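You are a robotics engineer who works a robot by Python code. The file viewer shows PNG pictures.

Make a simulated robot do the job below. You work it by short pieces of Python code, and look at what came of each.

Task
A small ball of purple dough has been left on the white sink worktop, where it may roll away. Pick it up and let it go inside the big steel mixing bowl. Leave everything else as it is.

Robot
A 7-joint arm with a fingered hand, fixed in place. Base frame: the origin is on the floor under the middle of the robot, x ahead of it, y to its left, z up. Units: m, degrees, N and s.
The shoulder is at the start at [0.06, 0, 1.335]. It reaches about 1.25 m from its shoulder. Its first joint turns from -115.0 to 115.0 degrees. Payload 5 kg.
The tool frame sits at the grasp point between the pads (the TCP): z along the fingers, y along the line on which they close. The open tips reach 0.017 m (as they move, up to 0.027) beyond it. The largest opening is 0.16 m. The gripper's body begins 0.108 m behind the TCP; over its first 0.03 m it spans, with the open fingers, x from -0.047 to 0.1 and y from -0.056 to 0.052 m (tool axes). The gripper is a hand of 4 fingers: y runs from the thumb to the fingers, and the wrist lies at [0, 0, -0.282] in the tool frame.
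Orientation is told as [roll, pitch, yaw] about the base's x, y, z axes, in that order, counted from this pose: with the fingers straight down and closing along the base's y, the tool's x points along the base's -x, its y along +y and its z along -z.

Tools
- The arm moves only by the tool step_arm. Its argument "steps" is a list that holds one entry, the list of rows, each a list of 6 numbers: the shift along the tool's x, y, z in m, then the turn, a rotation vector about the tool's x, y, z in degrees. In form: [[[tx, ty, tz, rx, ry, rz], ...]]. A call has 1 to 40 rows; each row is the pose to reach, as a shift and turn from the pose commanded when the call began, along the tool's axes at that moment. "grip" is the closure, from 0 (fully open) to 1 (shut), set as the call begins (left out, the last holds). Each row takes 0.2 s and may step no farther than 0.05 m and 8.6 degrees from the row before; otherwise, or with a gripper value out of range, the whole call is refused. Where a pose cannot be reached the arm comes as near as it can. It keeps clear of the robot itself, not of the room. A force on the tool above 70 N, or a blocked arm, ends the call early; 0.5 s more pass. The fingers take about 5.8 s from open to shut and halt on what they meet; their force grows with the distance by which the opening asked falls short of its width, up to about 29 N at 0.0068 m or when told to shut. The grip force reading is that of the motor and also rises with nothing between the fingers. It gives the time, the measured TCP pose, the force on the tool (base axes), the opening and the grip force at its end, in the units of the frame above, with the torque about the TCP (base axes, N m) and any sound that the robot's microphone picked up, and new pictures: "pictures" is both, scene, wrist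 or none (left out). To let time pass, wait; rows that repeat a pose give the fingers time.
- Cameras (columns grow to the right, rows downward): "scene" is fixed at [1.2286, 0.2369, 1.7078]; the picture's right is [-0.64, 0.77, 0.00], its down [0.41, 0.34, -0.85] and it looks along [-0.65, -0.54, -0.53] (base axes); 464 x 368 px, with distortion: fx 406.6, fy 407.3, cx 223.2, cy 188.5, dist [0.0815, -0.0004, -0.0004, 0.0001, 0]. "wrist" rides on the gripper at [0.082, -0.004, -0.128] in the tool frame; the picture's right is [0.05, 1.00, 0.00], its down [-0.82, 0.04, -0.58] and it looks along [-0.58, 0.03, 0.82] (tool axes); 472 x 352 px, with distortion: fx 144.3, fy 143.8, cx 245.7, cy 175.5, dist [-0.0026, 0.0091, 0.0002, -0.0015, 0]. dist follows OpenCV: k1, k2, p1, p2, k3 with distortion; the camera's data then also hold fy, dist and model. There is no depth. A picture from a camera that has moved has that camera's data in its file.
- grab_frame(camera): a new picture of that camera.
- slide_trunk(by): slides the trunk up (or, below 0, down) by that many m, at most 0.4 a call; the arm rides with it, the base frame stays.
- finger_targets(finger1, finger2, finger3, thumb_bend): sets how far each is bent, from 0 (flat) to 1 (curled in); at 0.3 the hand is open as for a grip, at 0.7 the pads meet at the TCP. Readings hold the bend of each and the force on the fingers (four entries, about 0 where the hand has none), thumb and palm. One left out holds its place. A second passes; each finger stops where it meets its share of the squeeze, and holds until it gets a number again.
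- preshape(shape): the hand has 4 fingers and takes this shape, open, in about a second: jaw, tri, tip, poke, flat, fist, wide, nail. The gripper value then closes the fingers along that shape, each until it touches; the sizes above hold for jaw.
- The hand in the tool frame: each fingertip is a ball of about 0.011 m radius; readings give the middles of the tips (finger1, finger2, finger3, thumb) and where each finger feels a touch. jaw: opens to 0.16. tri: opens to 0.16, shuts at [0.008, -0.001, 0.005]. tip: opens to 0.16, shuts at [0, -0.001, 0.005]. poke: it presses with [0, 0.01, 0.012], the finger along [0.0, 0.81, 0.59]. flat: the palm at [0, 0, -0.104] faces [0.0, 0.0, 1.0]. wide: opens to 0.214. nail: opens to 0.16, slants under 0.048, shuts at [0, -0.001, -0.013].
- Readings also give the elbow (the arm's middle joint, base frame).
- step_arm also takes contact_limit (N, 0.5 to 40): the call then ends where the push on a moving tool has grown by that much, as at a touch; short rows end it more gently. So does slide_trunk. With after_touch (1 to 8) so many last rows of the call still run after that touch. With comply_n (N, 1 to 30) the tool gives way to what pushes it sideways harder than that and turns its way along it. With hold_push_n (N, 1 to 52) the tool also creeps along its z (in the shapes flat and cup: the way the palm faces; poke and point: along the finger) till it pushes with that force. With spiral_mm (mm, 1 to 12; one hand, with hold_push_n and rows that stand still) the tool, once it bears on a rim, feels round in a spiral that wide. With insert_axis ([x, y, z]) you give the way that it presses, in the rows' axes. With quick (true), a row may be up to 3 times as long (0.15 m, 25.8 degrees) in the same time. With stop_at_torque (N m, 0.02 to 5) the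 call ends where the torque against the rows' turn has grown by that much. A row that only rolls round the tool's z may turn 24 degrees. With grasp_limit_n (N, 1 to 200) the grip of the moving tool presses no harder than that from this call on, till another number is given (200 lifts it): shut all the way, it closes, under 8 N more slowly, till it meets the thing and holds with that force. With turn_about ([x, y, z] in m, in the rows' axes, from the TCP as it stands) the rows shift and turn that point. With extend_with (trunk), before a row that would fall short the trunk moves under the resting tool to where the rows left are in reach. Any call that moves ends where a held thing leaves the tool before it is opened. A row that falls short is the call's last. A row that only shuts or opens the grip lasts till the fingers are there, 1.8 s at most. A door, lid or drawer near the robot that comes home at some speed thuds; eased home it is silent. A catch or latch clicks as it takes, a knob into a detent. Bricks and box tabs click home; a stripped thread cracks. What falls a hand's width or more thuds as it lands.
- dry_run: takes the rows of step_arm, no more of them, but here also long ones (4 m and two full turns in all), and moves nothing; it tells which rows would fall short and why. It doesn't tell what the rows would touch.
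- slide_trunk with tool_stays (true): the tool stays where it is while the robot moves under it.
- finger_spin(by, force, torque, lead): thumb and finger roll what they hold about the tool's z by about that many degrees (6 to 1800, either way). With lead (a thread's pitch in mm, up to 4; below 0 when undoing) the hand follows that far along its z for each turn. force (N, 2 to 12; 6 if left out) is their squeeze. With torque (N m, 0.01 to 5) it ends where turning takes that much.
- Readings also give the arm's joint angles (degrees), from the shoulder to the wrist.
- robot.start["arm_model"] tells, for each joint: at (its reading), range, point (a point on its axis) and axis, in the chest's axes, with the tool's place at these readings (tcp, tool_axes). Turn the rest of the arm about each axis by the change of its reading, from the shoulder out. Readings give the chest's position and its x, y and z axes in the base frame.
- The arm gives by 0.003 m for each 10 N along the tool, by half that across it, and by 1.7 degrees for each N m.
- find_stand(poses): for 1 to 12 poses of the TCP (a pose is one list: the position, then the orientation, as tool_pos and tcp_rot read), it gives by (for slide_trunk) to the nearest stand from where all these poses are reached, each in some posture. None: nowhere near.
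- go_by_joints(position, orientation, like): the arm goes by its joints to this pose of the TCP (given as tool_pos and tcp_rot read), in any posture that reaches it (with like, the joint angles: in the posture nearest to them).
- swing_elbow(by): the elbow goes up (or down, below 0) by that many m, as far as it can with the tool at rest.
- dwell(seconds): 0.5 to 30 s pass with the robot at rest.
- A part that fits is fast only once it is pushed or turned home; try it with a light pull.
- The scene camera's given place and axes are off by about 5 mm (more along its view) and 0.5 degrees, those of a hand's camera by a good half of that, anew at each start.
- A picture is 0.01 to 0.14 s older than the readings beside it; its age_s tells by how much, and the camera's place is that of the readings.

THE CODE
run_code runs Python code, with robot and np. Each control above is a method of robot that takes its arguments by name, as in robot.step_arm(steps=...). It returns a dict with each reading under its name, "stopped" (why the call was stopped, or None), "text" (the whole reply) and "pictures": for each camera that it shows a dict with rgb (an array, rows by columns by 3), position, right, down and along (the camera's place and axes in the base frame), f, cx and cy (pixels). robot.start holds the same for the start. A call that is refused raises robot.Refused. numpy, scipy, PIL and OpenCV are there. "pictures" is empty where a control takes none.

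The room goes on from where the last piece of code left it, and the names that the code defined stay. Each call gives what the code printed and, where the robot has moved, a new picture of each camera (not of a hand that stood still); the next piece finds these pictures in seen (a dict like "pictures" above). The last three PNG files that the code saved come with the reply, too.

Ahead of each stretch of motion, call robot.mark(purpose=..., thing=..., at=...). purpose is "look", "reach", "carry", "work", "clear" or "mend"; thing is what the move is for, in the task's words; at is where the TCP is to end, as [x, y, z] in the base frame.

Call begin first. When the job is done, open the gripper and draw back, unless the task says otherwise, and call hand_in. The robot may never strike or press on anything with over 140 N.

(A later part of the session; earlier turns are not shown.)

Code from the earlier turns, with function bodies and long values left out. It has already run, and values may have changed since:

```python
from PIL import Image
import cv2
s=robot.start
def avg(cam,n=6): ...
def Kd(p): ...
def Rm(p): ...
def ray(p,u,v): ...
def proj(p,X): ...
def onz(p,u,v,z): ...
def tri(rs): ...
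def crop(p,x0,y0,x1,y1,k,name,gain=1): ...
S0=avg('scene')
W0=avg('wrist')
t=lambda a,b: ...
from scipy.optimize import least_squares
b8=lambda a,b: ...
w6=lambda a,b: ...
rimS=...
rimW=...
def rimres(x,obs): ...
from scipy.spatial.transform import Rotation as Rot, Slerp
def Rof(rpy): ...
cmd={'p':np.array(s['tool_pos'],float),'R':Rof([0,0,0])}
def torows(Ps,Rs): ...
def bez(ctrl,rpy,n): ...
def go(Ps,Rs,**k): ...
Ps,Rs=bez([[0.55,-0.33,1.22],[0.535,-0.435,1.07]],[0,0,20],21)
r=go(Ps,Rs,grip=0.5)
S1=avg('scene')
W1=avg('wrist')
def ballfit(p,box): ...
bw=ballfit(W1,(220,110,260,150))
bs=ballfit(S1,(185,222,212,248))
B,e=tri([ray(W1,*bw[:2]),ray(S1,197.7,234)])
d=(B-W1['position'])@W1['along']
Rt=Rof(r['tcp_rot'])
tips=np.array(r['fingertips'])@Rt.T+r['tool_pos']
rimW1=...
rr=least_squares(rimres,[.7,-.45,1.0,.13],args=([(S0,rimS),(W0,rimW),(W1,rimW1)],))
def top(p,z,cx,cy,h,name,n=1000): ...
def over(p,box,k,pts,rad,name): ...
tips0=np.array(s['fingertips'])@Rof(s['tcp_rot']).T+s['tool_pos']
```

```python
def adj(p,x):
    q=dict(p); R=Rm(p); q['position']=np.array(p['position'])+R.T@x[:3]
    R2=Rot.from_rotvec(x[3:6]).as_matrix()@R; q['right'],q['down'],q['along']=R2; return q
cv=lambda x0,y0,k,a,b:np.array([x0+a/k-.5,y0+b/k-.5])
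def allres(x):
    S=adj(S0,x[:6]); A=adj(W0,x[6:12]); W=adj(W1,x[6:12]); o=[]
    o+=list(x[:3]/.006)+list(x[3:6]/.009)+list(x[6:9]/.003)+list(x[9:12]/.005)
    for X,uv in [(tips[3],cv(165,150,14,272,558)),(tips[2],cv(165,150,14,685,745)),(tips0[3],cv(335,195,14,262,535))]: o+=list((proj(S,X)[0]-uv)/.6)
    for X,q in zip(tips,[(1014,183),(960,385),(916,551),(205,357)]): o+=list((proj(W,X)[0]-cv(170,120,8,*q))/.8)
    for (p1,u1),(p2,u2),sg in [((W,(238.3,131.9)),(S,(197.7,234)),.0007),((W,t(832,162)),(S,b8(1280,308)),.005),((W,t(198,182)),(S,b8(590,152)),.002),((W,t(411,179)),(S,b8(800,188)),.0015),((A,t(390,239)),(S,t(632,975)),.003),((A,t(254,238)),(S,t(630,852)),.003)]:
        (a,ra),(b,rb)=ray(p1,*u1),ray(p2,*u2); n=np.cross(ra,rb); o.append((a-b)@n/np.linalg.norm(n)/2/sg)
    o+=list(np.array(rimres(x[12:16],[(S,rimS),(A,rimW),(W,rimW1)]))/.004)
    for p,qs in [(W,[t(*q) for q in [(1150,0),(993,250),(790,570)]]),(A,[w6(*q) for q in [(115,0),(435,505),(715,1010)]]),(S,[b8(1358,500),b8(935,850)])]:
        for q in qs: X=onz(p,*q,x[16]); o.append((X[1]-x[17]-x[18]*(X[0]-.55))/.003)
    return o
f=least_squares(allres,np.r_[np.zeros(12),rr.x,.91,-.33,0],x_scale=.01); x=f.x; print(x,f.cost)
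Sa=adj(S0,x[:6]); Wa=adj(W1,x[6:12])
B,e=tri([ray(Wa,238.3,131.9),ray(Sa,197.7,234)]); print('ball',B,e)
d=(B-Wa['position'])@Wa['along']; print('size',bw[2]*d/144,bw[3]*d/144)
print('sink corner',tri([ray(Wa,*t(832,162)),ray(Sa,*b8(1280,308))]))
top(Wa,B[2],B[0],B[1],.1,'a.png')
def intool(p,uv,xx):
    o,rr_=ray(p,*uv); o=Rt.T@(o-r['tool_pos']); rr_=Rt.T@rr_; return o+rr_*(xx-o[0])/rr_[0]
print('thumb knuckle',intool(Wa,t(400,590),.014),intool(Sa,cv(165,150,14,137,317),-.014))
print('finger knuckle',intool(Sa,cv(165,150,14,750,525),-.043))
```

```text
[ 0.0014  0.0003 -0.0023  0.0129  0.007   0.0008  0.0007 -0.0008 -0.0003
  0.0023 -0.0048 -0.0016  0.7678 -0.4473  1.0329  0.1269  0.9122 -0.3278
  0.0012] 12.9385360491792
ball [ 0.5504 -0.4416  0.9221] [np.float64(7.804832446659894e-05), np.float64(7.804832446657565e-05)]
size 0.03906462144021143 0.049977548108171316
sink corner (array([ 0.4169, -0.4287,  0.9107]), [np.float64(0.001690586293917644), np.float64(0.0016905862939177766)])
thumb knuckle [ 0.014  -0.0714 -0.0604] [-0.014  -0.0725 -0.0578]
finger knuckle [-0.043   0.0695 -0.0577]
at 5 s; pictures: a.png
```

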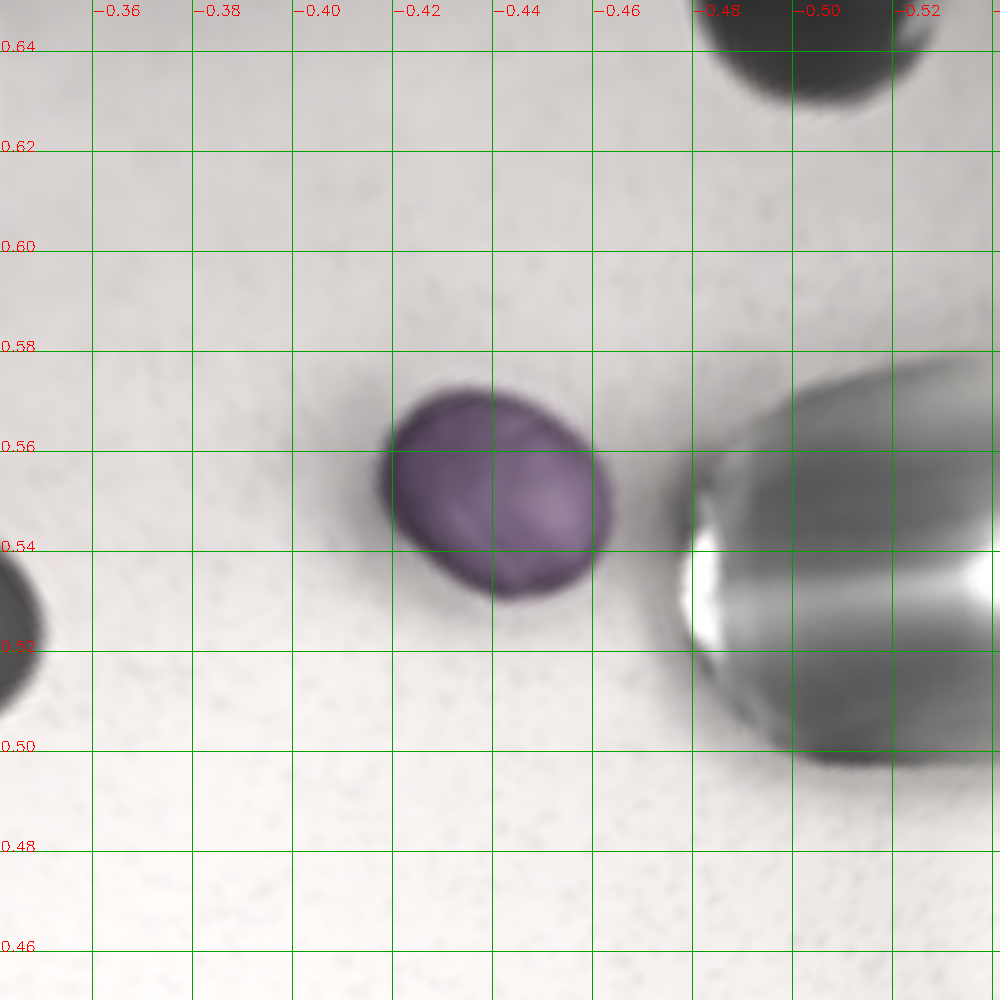

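```python
Ps,Rs=bez([[0.549,-0.441,1.03],[0.551,-0.441,0.972]],[0,0,52],9)
dr=robot.dry_run(steps=[torows(Ps,Rs)])['text']; print(dr)
if dr.startswith('every row'):
    robot.mark(purpose='reach',thing='ball of purple dough',at=[0.551,-0.441,0.928])
    r=go(Ps,Rs,grip=0.61)
    S2=adj(avg('scene'),x[:6]); W2=adj(avg('wrist'),x[6:12])
    crop(W2,0,0,472,352,3,'a.png'); crop(S2,120,140,270,280,7,'b.png')
    b2=ballfit(W2,(205,115,285,195)); print(b2)
    print(tri([ray(W2,*b2[:2]),ray(Sa,197.7,234)]),tri([ray(W2,*b2[:2]),ray(Wa,*bw[:2])]))
```

```text
every row is in reach
fingertips at the last pose, as now bent (base frame): [[0.493, -0.434, 0.966], [0.511, -0.41, 0.966], [0.53, -0.386, 0.966], [0.593, -0.473, 0.968]]
time_s: 7.0
tool_pos: [0.5516, -0.4387, 0.9726]
tcp_rot: [0.1, 0.0, 51.9]
force: [0.0, -0.5, 0.6]
ft_torque: [0.01, 0.0, -0.01]
grip_width: 0.0618
finger_force: 0.0
shape: jaw
bend: [0.55, 0.55, 0.55, 0.55]
finger forces: [0.1, 0.0, 0.1, 0.1, 0.0, 0.0]
fingertips: [[0.0297, 0.0418, 0.0069], [-0.0003, 0.041, 0.0055], [-0.0295, 0.0407, 0.0057], [0.0004, -0.0443, 0.0036]]
joint angles: [56.5, 49.9, 19.5, 103.3, -29.2, 31.9, -160.1]
elbow: [0.2962, -0.3322, 1.6238]
joints allow a turn about the tool's z of: [360.0, -40.0]
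trunk travel left (down, up): [-0.69, 0.3]
chest position: [-0.0002, 0.0003, 1.3352]
chest axes: [[1.0, 0.0, -0.0003], [0.0, 1.0, 0.0001], [0.0003, -0.0001, 1.0]]
(243.6060028076172, 147.10120010375977, 29.262680053710938, 35.41315841674805, 172.4435577392578)
(array([ 0.5504, -0.4429,  0.9212]), [np.float64(0.00099045674918152), np.float64(0.0009904567491814875)]) (array([ 0.5526, -0.4415,  0.9156]), [np.float64(7.330107306403094e-05), np.float64(7.33010730639688e-05)])
at 7 s; pictures: scene, wrist, a.png, b.png
```

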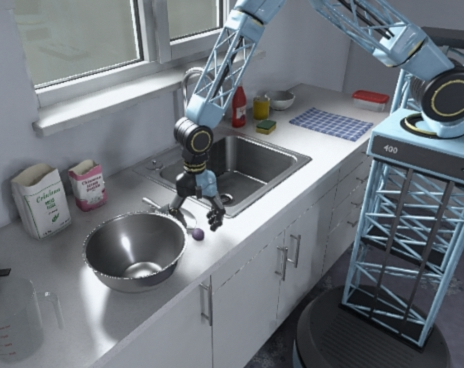

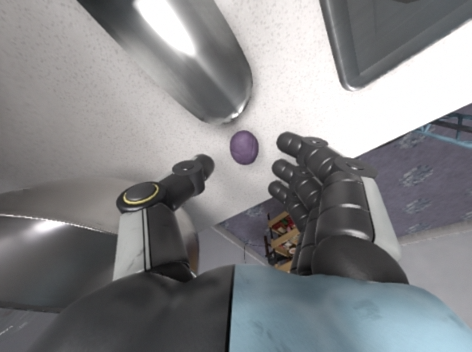

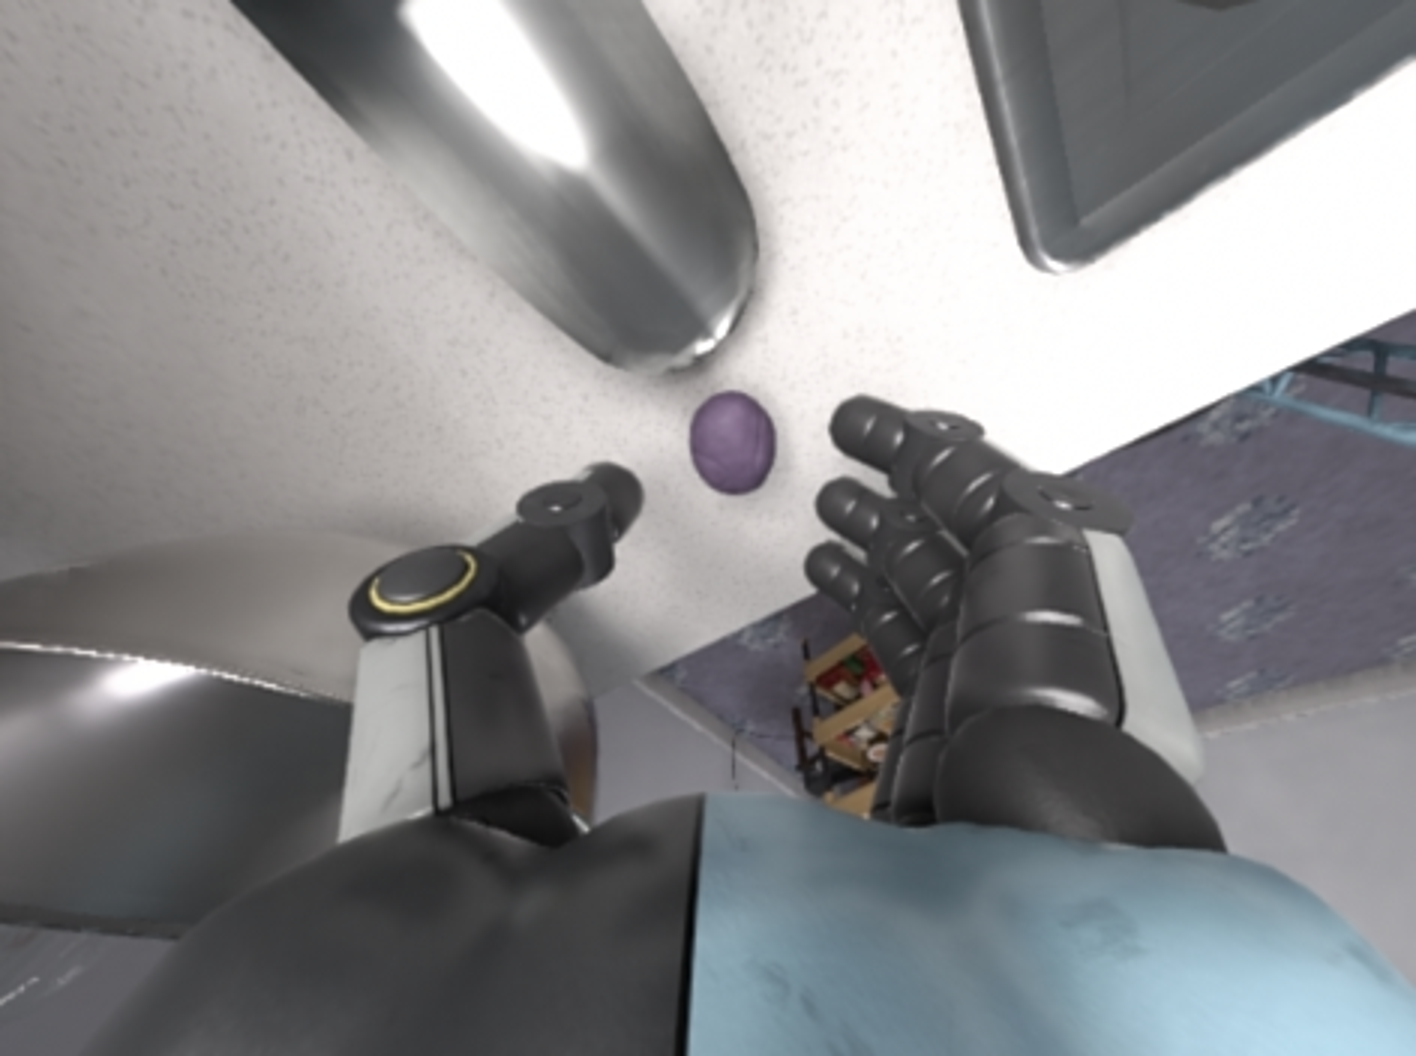

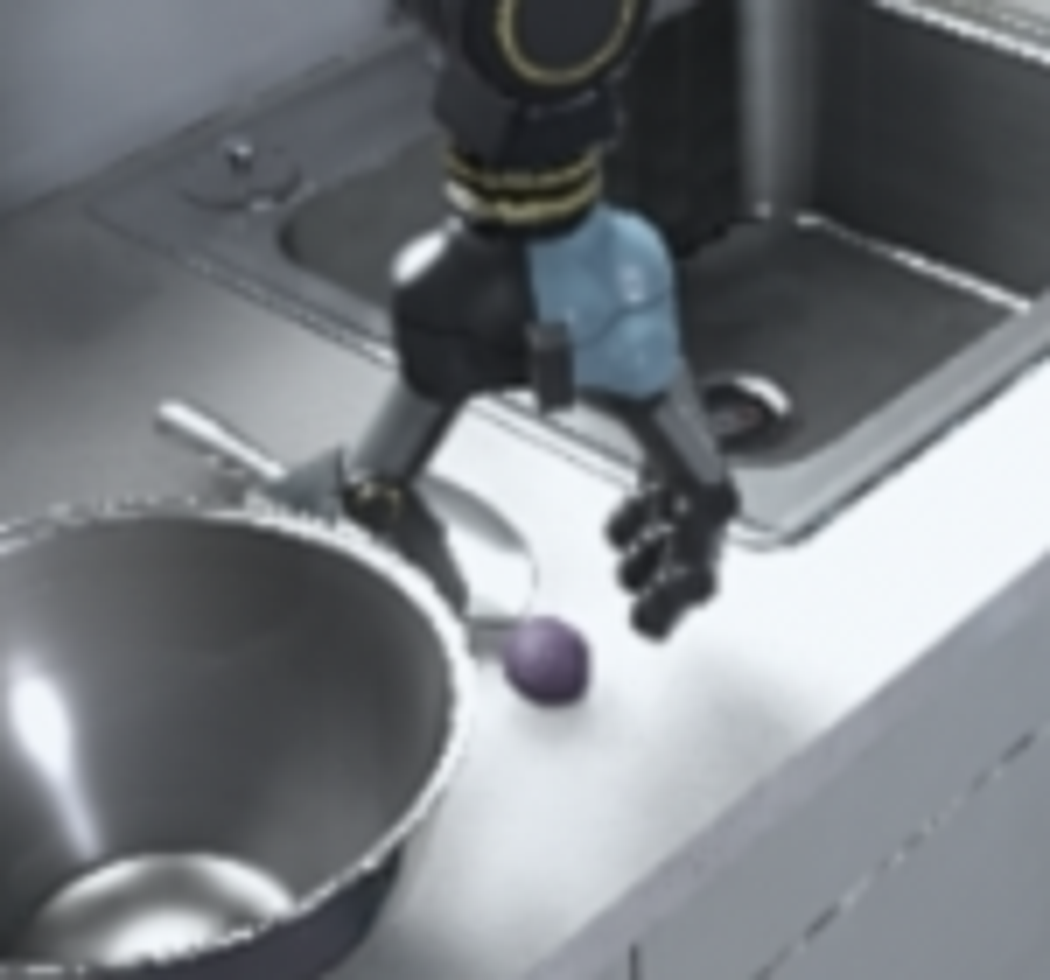

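```python
robot.mark(purpose='reach',thing='ball of purple dough',at=[0.5505,-0.4415,0.9225])
Ps,Rs=bez([[0.5505,-0.4415,0.9225]],[0,0,52],7)
r=go(Ps,Rs,contact_limit=4)
if not r['stopped']:
    r=go([cmd['p']],[cmd['R']],grip=1.0,grasp_limit_n=5)
S3=adj(avg('scene',3),x[:6]); W3=adj(avg('wrist',3),x[6:12])
crop(W3,0,0,472,352,3,'a.png'); crop(S3,120,140,270,280,7,'b.png')
```

```text
time_s: 9.7
tool_pos: [0.5494, -0.4408, 0.9289]
tcp_rot: [0.1, 0.1, 51.8]
force: [0.4, 1.1, 1.5]
ft_torque: [0.0, -0.01, 0.01]
grip_width: 0.0619
finger_force: 0.0
shape: jaw
bend: [0.55, 0.55, 0.55, 0.55]
finger forces: [0.1, 0.0, 0.4, 0.1, 0.8, 0.1]
fingertips: [[0.0302, 0.0417, 0.0067], [-0.0001, 0.0419, 0.0061], [-0.0305, 0.0416, 0.0061], [0.0004, -0.0443, 0.0036]]
touch: [-, -, [-0.0335, 0.0414, 0.0195], [-0.0027, -0.0497, 0.0181]]
joint angles: [57.0, 54.3, 19.9, 102.2, -34.3, 29.7, -156.2]
elbow: [0.3057, -0.3529, 1.5937]
joints allow a turn about the tool's z of: [360.0, -40.0]
trunk travel left (down, up): [-0.691, 0.299]
chest position: [-0.0005, 0.0003, 1.3359]
chest axes: [[1.0, 0.0, 0.0], [0.0, 1.0, 0.0001], [0.0, -0.0001, 1.0]]
stopped in row 7: the force on the tool changed by as much as was asked; the commanded pose now lies on the row's line, as far along as the tool got
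at 10 s; pictures: scene, wrist, a.png, b.png
```

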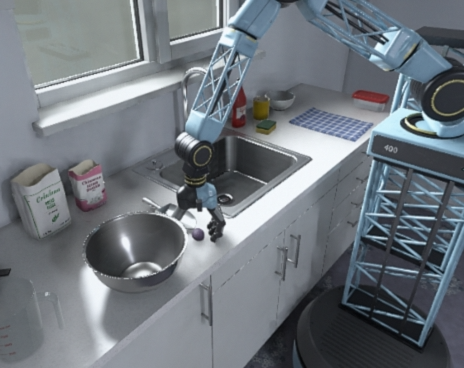

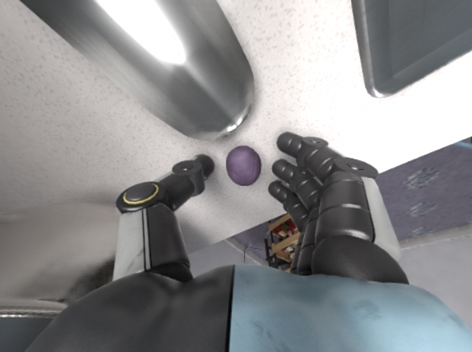

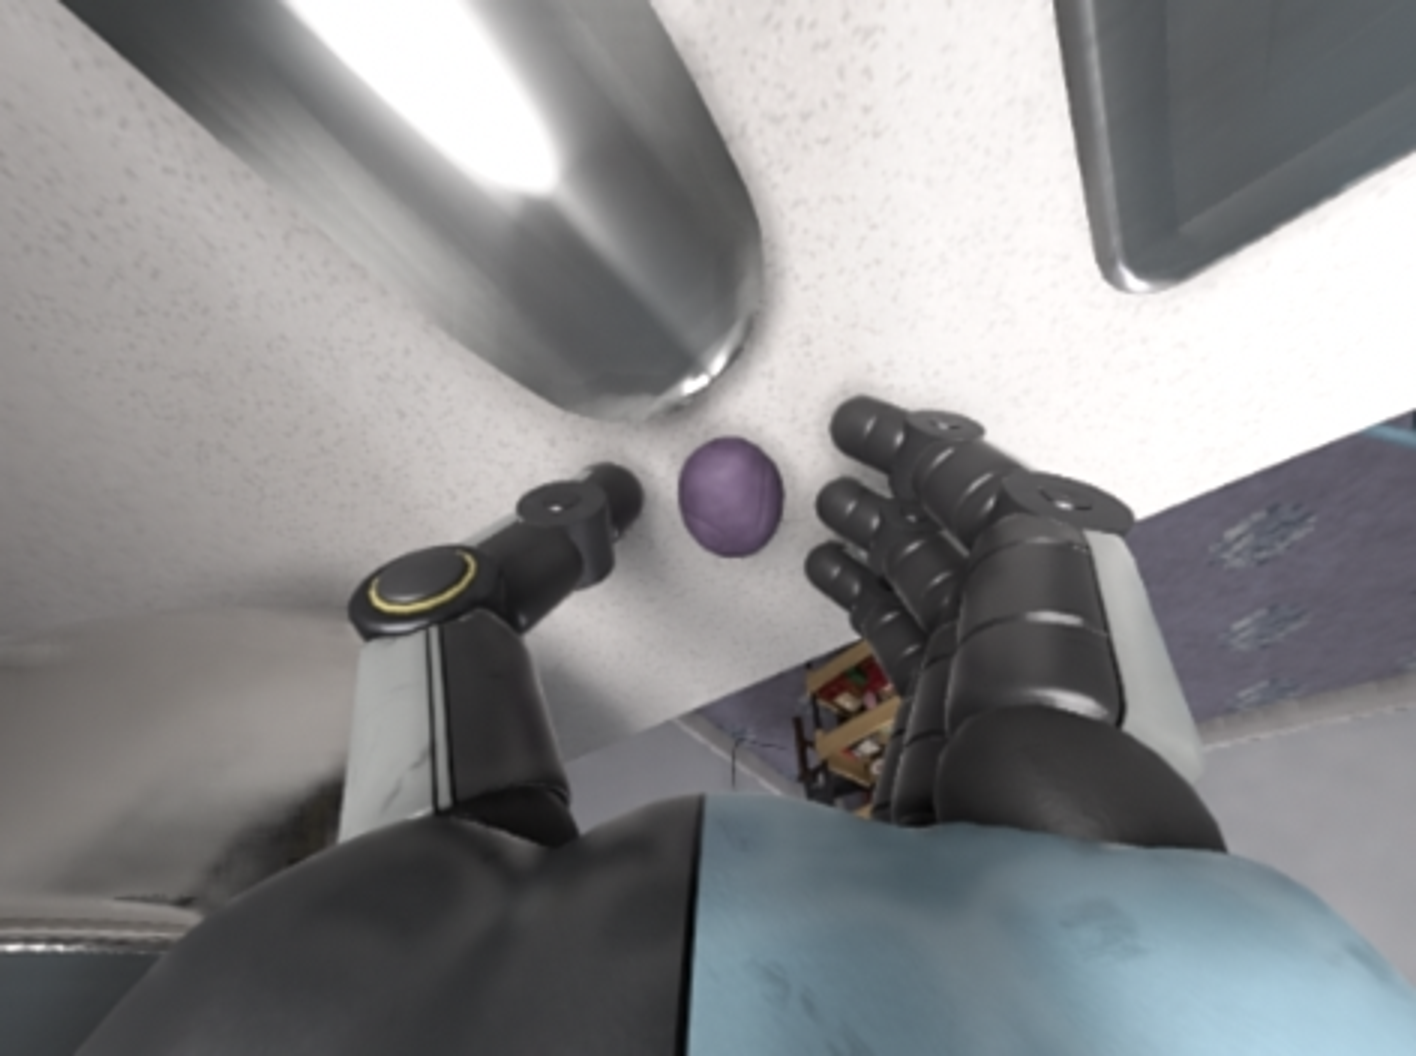

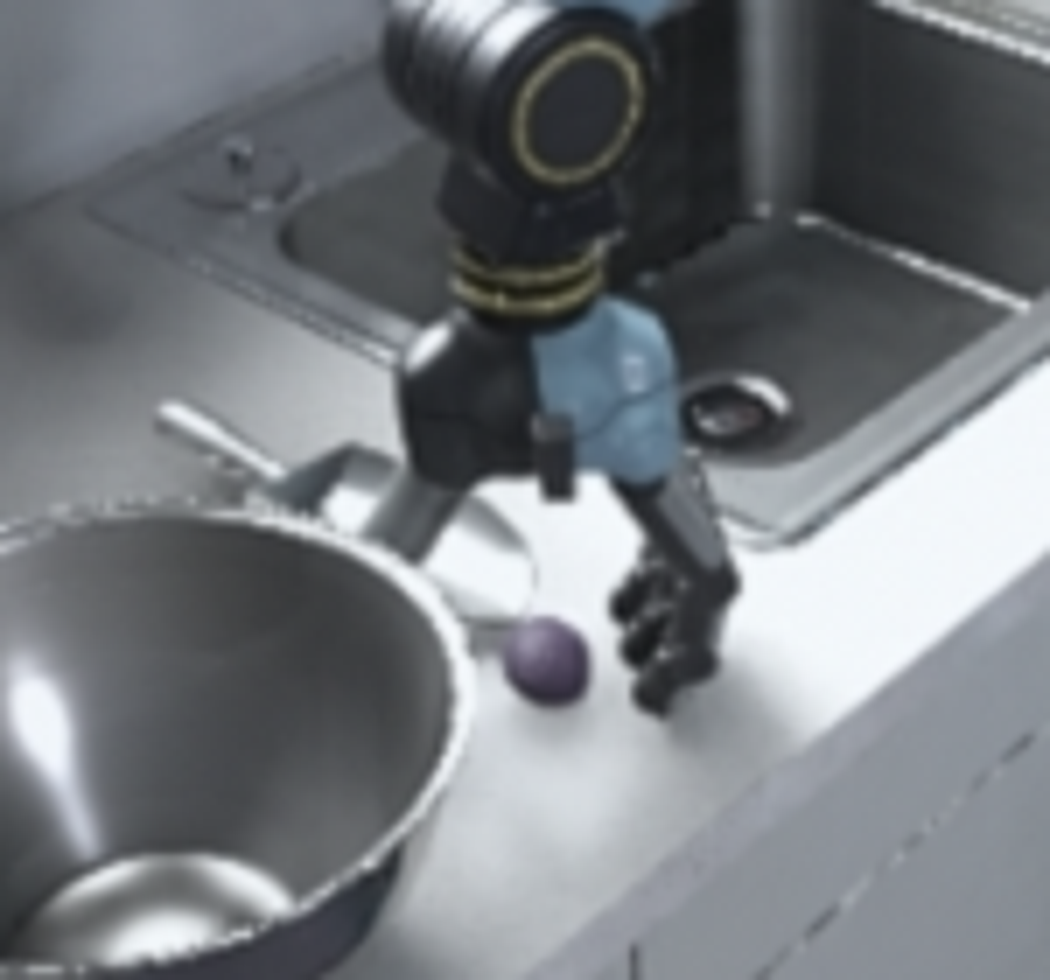

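```python
p=cmd['p']+[0,0,.0015]
robot.mark(purpose='reach',thing='ball of purple dough',at=[float(v) for v in p])
r=go([p]*8,[cmd['R']]*8,grip=1.0,grasp_limit_n=5)
S3=adj(avg('scene',3),x[:6]); W3=adj(avg('wrist',3),x[6:12])
crop(W3,150,90,350,240,6,'a.png'); crop(S3,120,140,270,280,7,'b.png')
```

```text
time_s: 11.7
tool_pos: [0.5511, -0.4394, 0.9298]
tcp_rot: [0.1, 0.1, 51.8]
force: [0.2, 0.5, 1.1]
mean force: [0.02, -0.1, 0.34]
ft_torque: [0.03, 0.01, -0.01]
grip_width: 0.0176
finger_force: 0.1
shape: jaw
bend: [0.67, 0.64, 0.66, 0.65]
finger forces: [0.1, 0.2, 0.1, 0.0, 0.1, 0.0]
fingertips: [[0.0303, 0.0161, 0.0057], [0.0001, 0.0219, 0.0069], [-0.0303, 0.0195, 0.0061], [-0.0001, -0.0226, 0.0041]]
joint angles: [57.0, 54.3, 20.0, 102.2, -34.3, 29.8, -156.2]
elbow: [0.3045, -0.3535, 1.5944]
joints allow a turn about the tool's z of: [360.0, -40.0]
trunk travel left (down, up): [-0.691, 0.299]
chest position: [-0.0005, 0.0003, 1.336]
chest axes: [[1.0, 0.0, -0.0001], [0.0, 1.0, 0.0002], [0.0001, -0.0002, 1.0]]
at 12 s; pictures: scene, wrist, a.png, b.png
```

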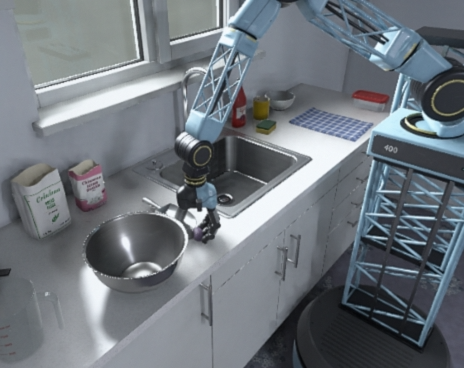

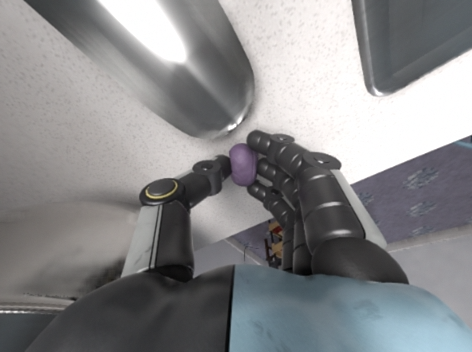

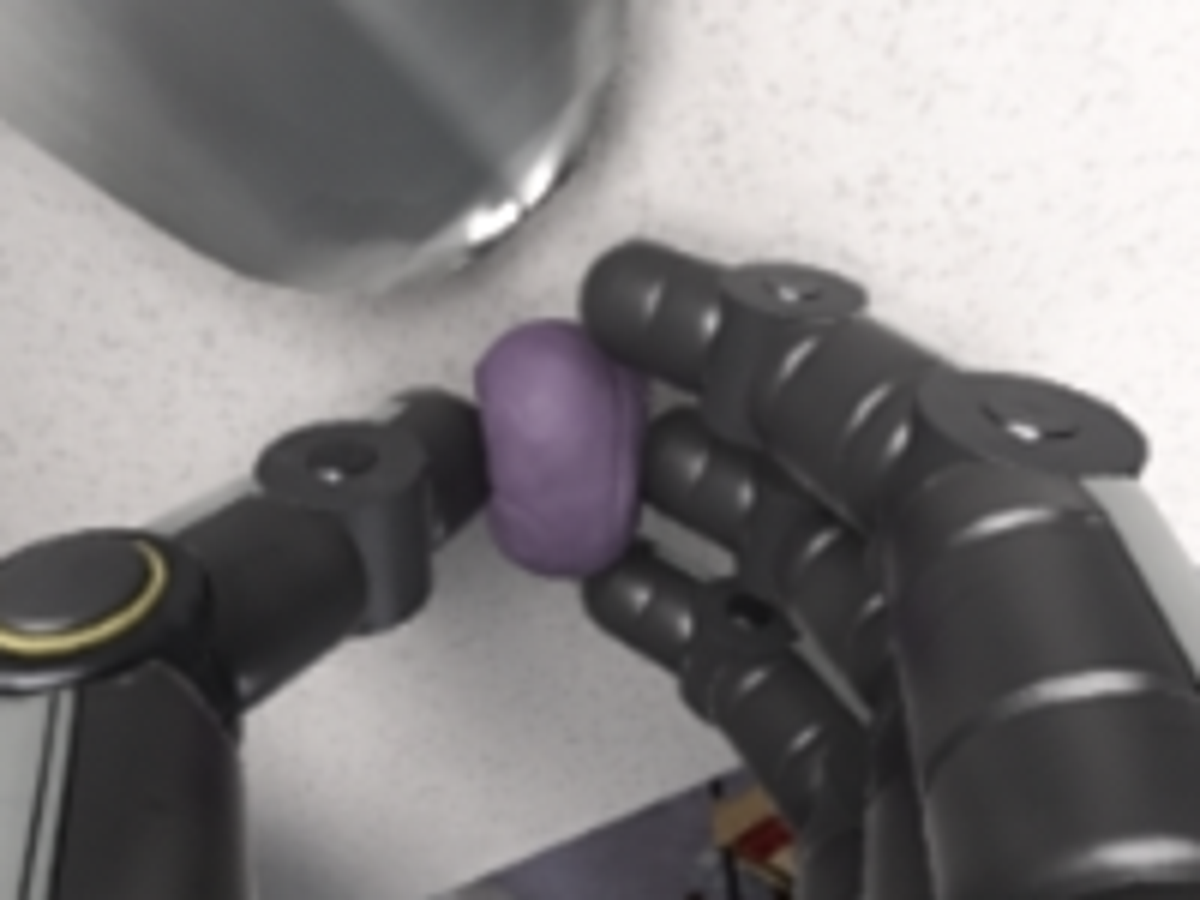

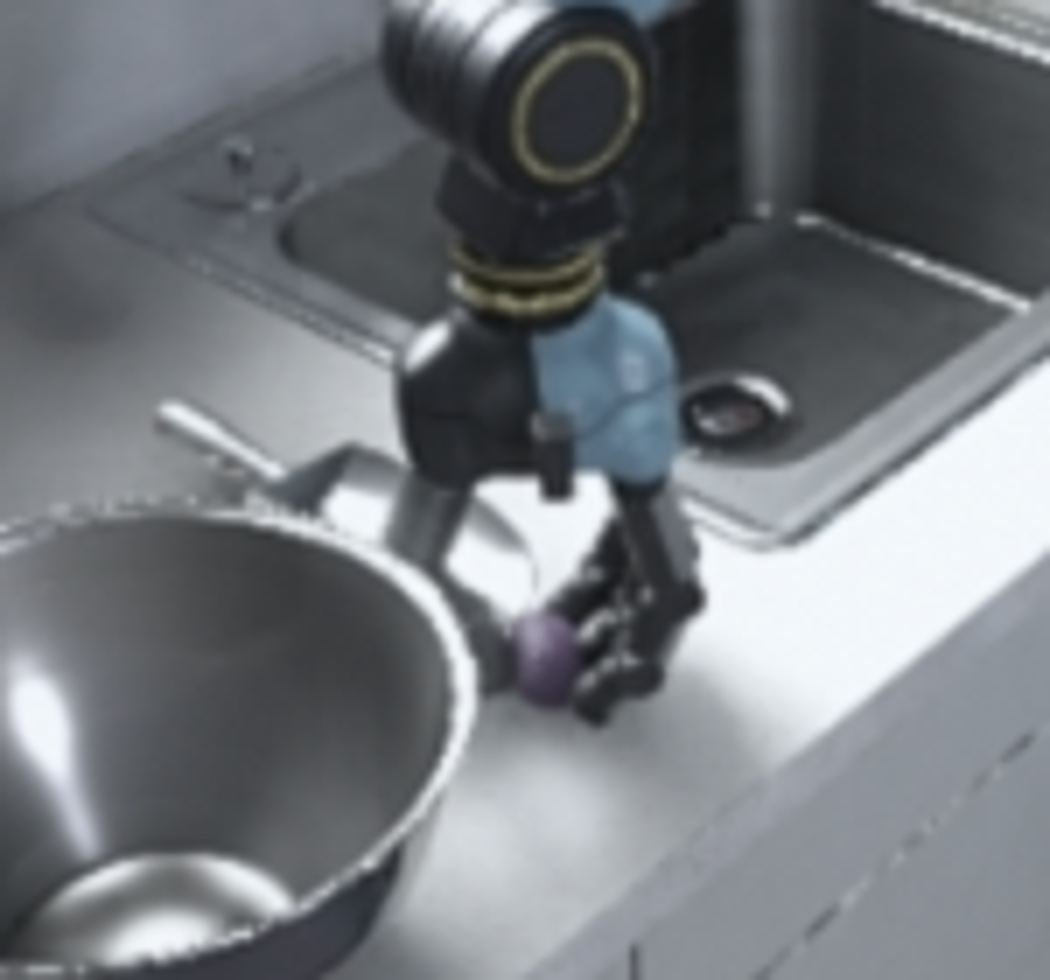

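```python
g=robot.grab_frame(camera='wrist'); print(g['text']); print({k:v for k,v in g.items() if k not in('pictures','text')})
crop(g['pictures']['wrist'],150,90,350,240,6,'a.png')
```

```text
taken
{'stopped': None, 'taken': ''}
at 12 s; pictures: a.png
```

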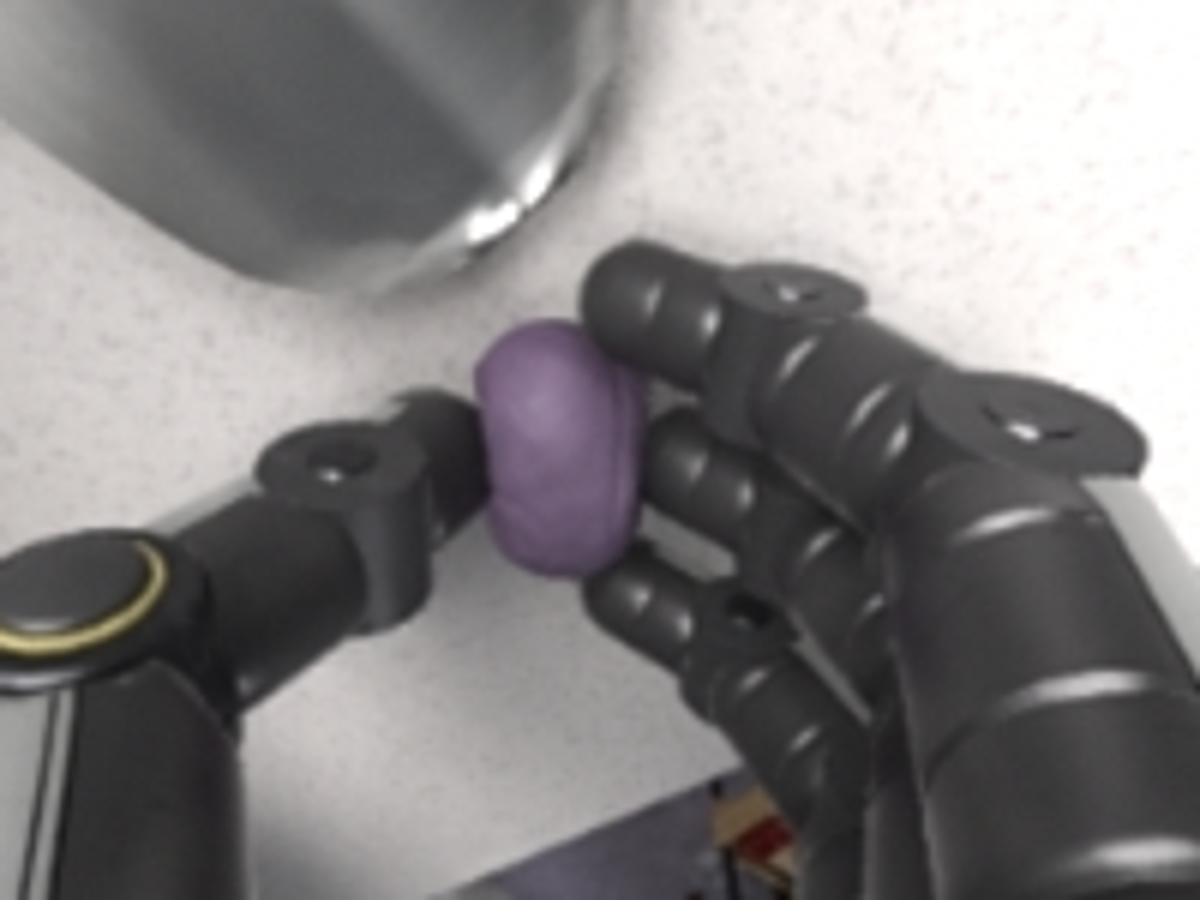

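```python
r=go([cmd['p']]*2,[cmd['R']]*2,grasp_limit_n=2.5)
crop(robot.grab_frame(camera='wrist')['pictures']['wrist'],150,90,350,240,6,'a.png')
```

```text
time_s: 13.1
tool_pos: [0.551, -0.4393, 0.9299]
tcp_rot: [0.1, 0.1, 51.8]
force: [0.8, 0.0, 0.3]
mean force: [-0.39, 0.13, 0.85]
ft_torque: [0.0, 0.02, 0.02]
grip_width: 0.009
finger_force: 3.1
shape: jaw
bend: [0.72, 0.64, 0.71, 0.66]
finger forces: [0.0, 0.0, 0.1, 0.1, 0.0, 0.1]
fingertips: [[0.0297, 0.0038, 0.0071], [0.0001, 0.0219, 0.0069], [-0.0307, 0.0069, 0.0052], [-0.0001, -0.0215, 0.0041]]
joint angles: [57.0, 54.3, 20.0, 102.2, -34.3, 29.8, -156.2]
elbow: [0.3045, -0.3535, 1.5944]
joints allow a turn about the tool's z of: [360.0, -40.0]
trunk travel left (down, up): [-0.691, 0.299]
chest position: [-0.0005, 0.0003, 1.336]
chest axes: [[1.0, 0.0, 0.0], [0.0, 1.0, 0.0001], [0.0, -0.0001, 1.0]]
at 13 s; pictures: scene, wrist, a.png
```

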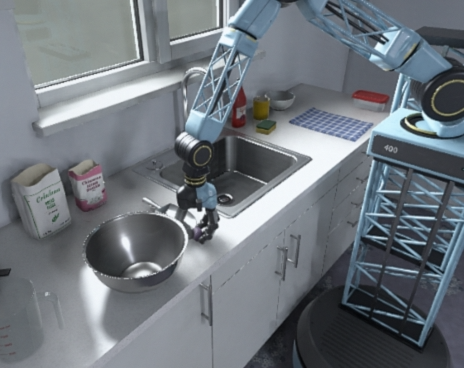

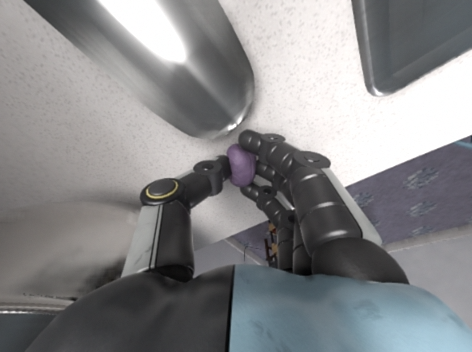

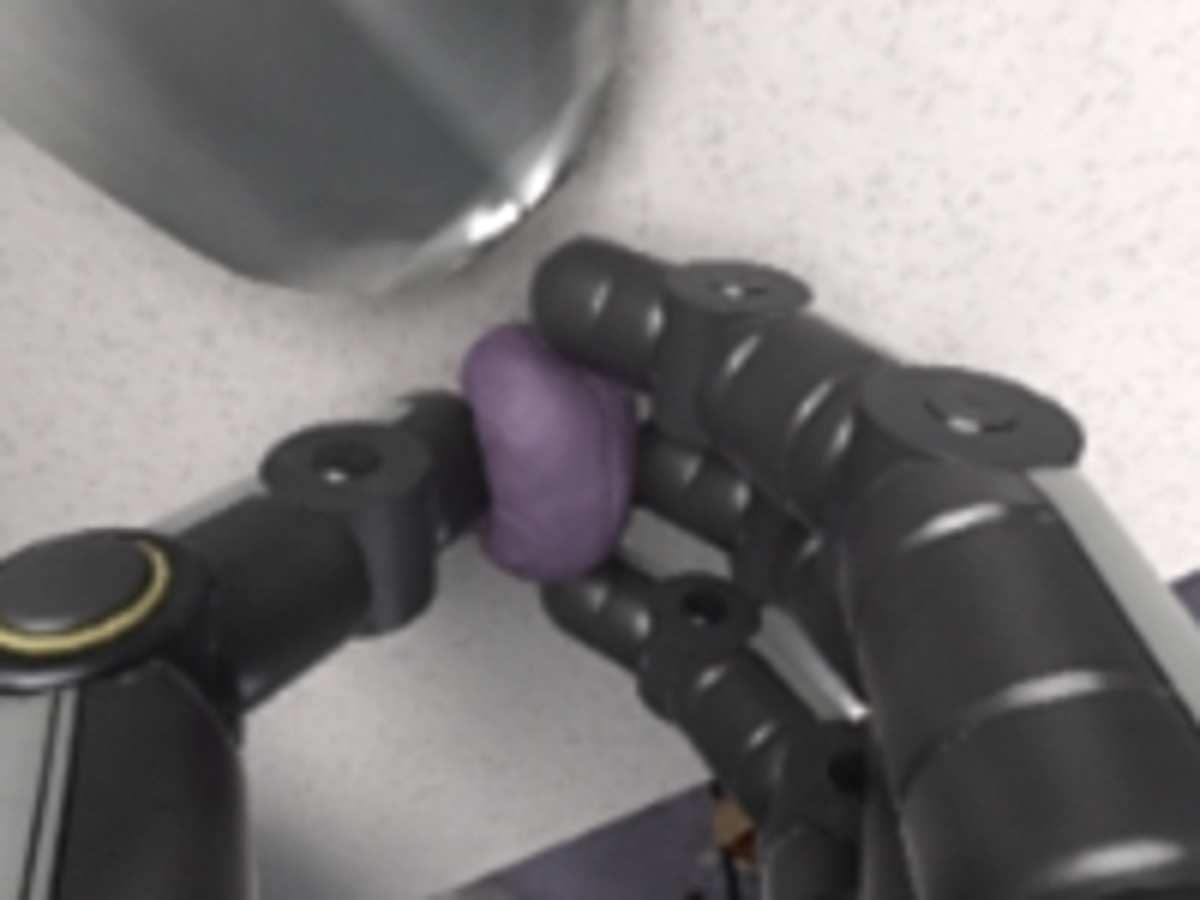

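```python
robot.mark(purpose='carry',thing='ball of purple dough',at=[0.767,-0.447,0.945])
Ps,Rs=bez([[0.552,-0.441,1.03]],[0,0,48],7)
r=go(Ps,Rs)
W4=adj(avg('wrist',2),x[6:12]); crop(W4,0,0,472,352,3,'a.png')
# bowl floor in the scene picture
print([onz(Sa,*b8(*q),.914) for q in [(440,745),(500,680),(600,655),(690,675),(738,720)]])
Ps,Rs=bez([[0.555,-0.442,1.13],[0.767,-0.447,1.14],[0.767,-0.447,1.10],[0.767,-0.447,0.965]],[0,0,25],16)
print(Ps,np.linalg.norm(np.diff(Ps,axis=0),axis=1).max()); print(robot.dry_run(steps=[torows(Ps,Rs)])['text'])
```

```text
time_s: 15.0
tool_pos: [0.5517, -0.4427, 1.0301]
tcp_rot: [-0.2, -0.3, 48.3]
force: [0.0, 0.3, 0.1]
ft_torque: [0.03, 0.01, 0.02]
grip_width: 0.0084
finger_force: 2.2
shape: jaw
bend: [0.72, 0.65, 0.71, 0.66]
finger forces: [0.0, 0.0, 0.0, 0.0, 0.0, 0.0]
fingertips: [[0.0302, 0.003, 0.0062], [-0.0002, 0.0207, 0.006], [-0.0307, 0.0069, 0.0052], [-0.0006, -0.0205, 0.0032]]
joint angles: [60.5, 45.7, 24.7, 103.7, -29.6, 36.8, -156.6]
elbow: [0.2648, -0.3244, 1.6555]
joints allow a turn about the tool's z of: [360.0, -40.0]
trunk travel left (down, up): [-0.691, 0.299]
chest position: [-0.0014, -0.0004, 1.3365]
chest axes: [[1.0, 0.0, 0.0004], [0.0, 1.0, 0.0001], [-0.0004, -0.0001, 1.0]]
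[array([ 0.7891, -0.4879,  0.914 ]), array([ 0.7563, -0.4971,  0.914 ]), array([ 0.7261, -0.4801,  0.914 ]), array([ 0.7127, -0.4484,  0.914 ]), array([ 0.7169, -0.4193,  0.914 ])]
[[ 0.5523 -0.441   1.0341]
 [ 0.5545 -0.4412  1.0454]
 [ 0.562  -0.4415  1.0616]
 [ 0.5774 -0.442   1.079 ]
 [ 0.6003 -0.4427  1.0941]
 [ 0.6289 -0.4435  1.1053]
 [ 0.6612 -0.4444  1.1113]
 [ 0.6951 -0.4452  1.1106]
 [ 0.7272 -0.446   1.1002]
 [ 0.7507 -0.4466  1.0777]
 [ 0.7618 -0.4469  1.0491]
 [ 0.7657 -0.447   1.0219]
 [ 0.7668 -0.447   0.9986]
 [ 0.767  -0.447   0.9806]
 [ 0.767  -0.447   0.9691]
 [ 0.767  -0.447   0.965 ]] 0.033882332650812835
every row is in reach
fingertips at the last pose, as now bent (base frame): [[0.739, -0.457, 0.959], [0.759, -0.428, 0.959], [0.792, -0.428, 0.96], [0.777, -0.466, 0.961]]
at 15 s; pictures: scene, wrist, a.png
```

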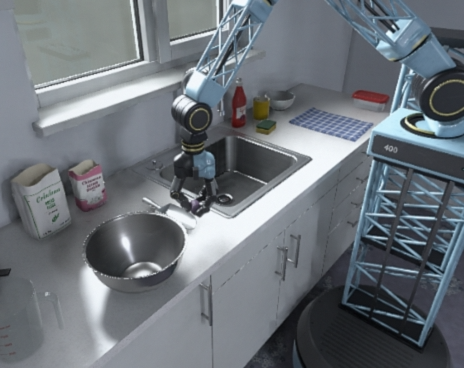

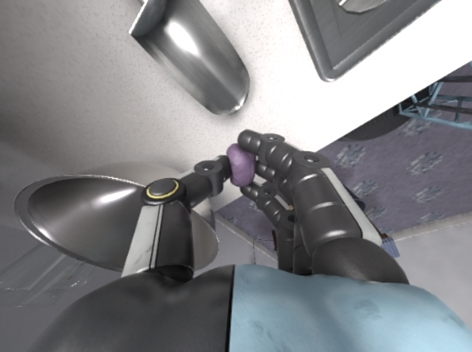

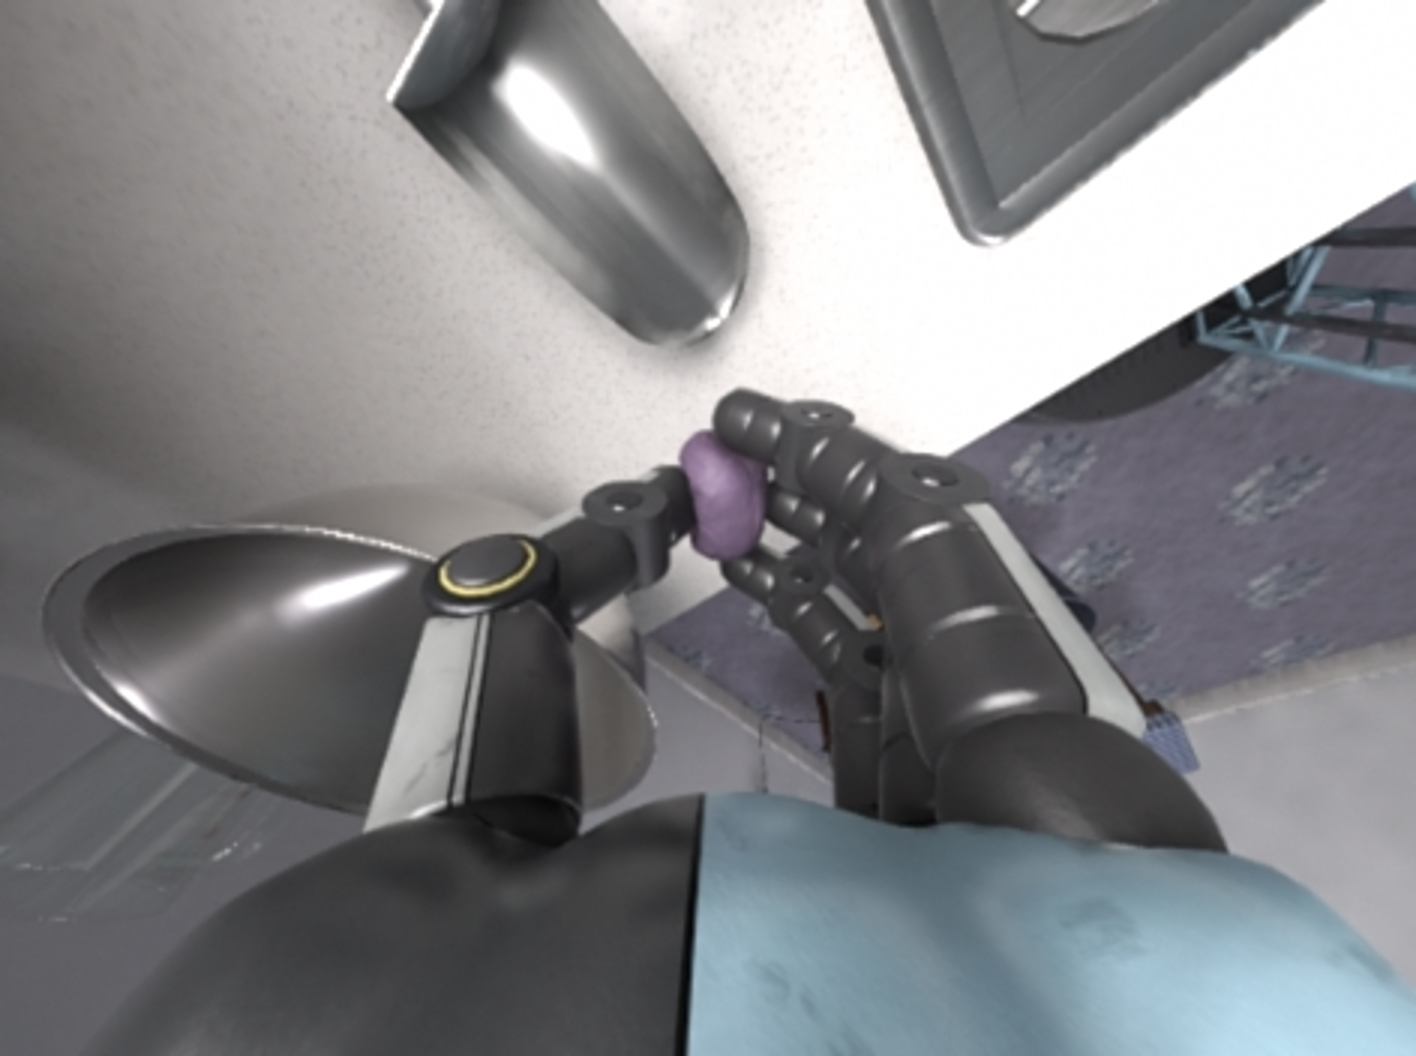

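```python
Ps,Rs=bez([[0.555,-0.442,1.13],[0.766,-0.447,1.14],[0.766,-0.447,1.11],[0.766,-0.447,0.943]],[0,0,48],17)
dr=robot.dry_run(steps=[torows(Ps,Rs)])['text']; print(dr)
if dr.startswith('every row'):
    robot.mark(purpose='carry',thing='ball of purple dough',at=[0.766,-0.447,0.943])
    r=go(Ps,Rs)
    crop(avg('wrist',2),0,0,472,352,3,'a.png'); crop(avg('scene',2),60,150,230,310,6,'b.png')
```

```text
every row is in reach
fingertips at the last pose, as now bent (base frame): [[0.745, -0.467, 0.937], [0.751, -0.433, 0.937], [0.782, -0.42, 0.938], [0.782, -0.461, 0.94]]
time_s: 18.8
tool_pos: [0.7687, -0.4469, 0.9435]
tcp_rot: [-0.2, -0.3, 48.3]
force: [0.0, 0.0, -0.3]
ft_torque: [0.0, 0.02, 0.0]
grip_width: 0.0084
finger_force: 2.6
shape: jaw
bend: [0.72, 0.65, 0.71, 0.66]
finger forces: [0.0, 0.0, 0.0, 0.1, 0.1, 0.0]
fingertips: [[0.0302, 0.003, 0.0062], [-0.0002, 0.0207, 0.006], [-0.0307, 0.0069, 0.0052], [-0.0006, -0.0205, 0.0032]]
joint angles: [45.3, 67.4, 24.3, 68.2, -29.5, 50.1, -153.9]
elbow: [0.4066, -0.3257, 1.4923]
joints allow a turn about the tool's z of: [360.0, -30.0]
trunk travel left (down, up): [-0.691, 0.299]
chest position: [0.0011, 0.0, 1.3356]
chest axes: [[1.0, 0.0, -0.0001], [0.0, 1.0, 0.0001], [0.0001, -0.0001, 1.0]]
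at 19 s; pictures: scene, wrist, a.png, b.png
```

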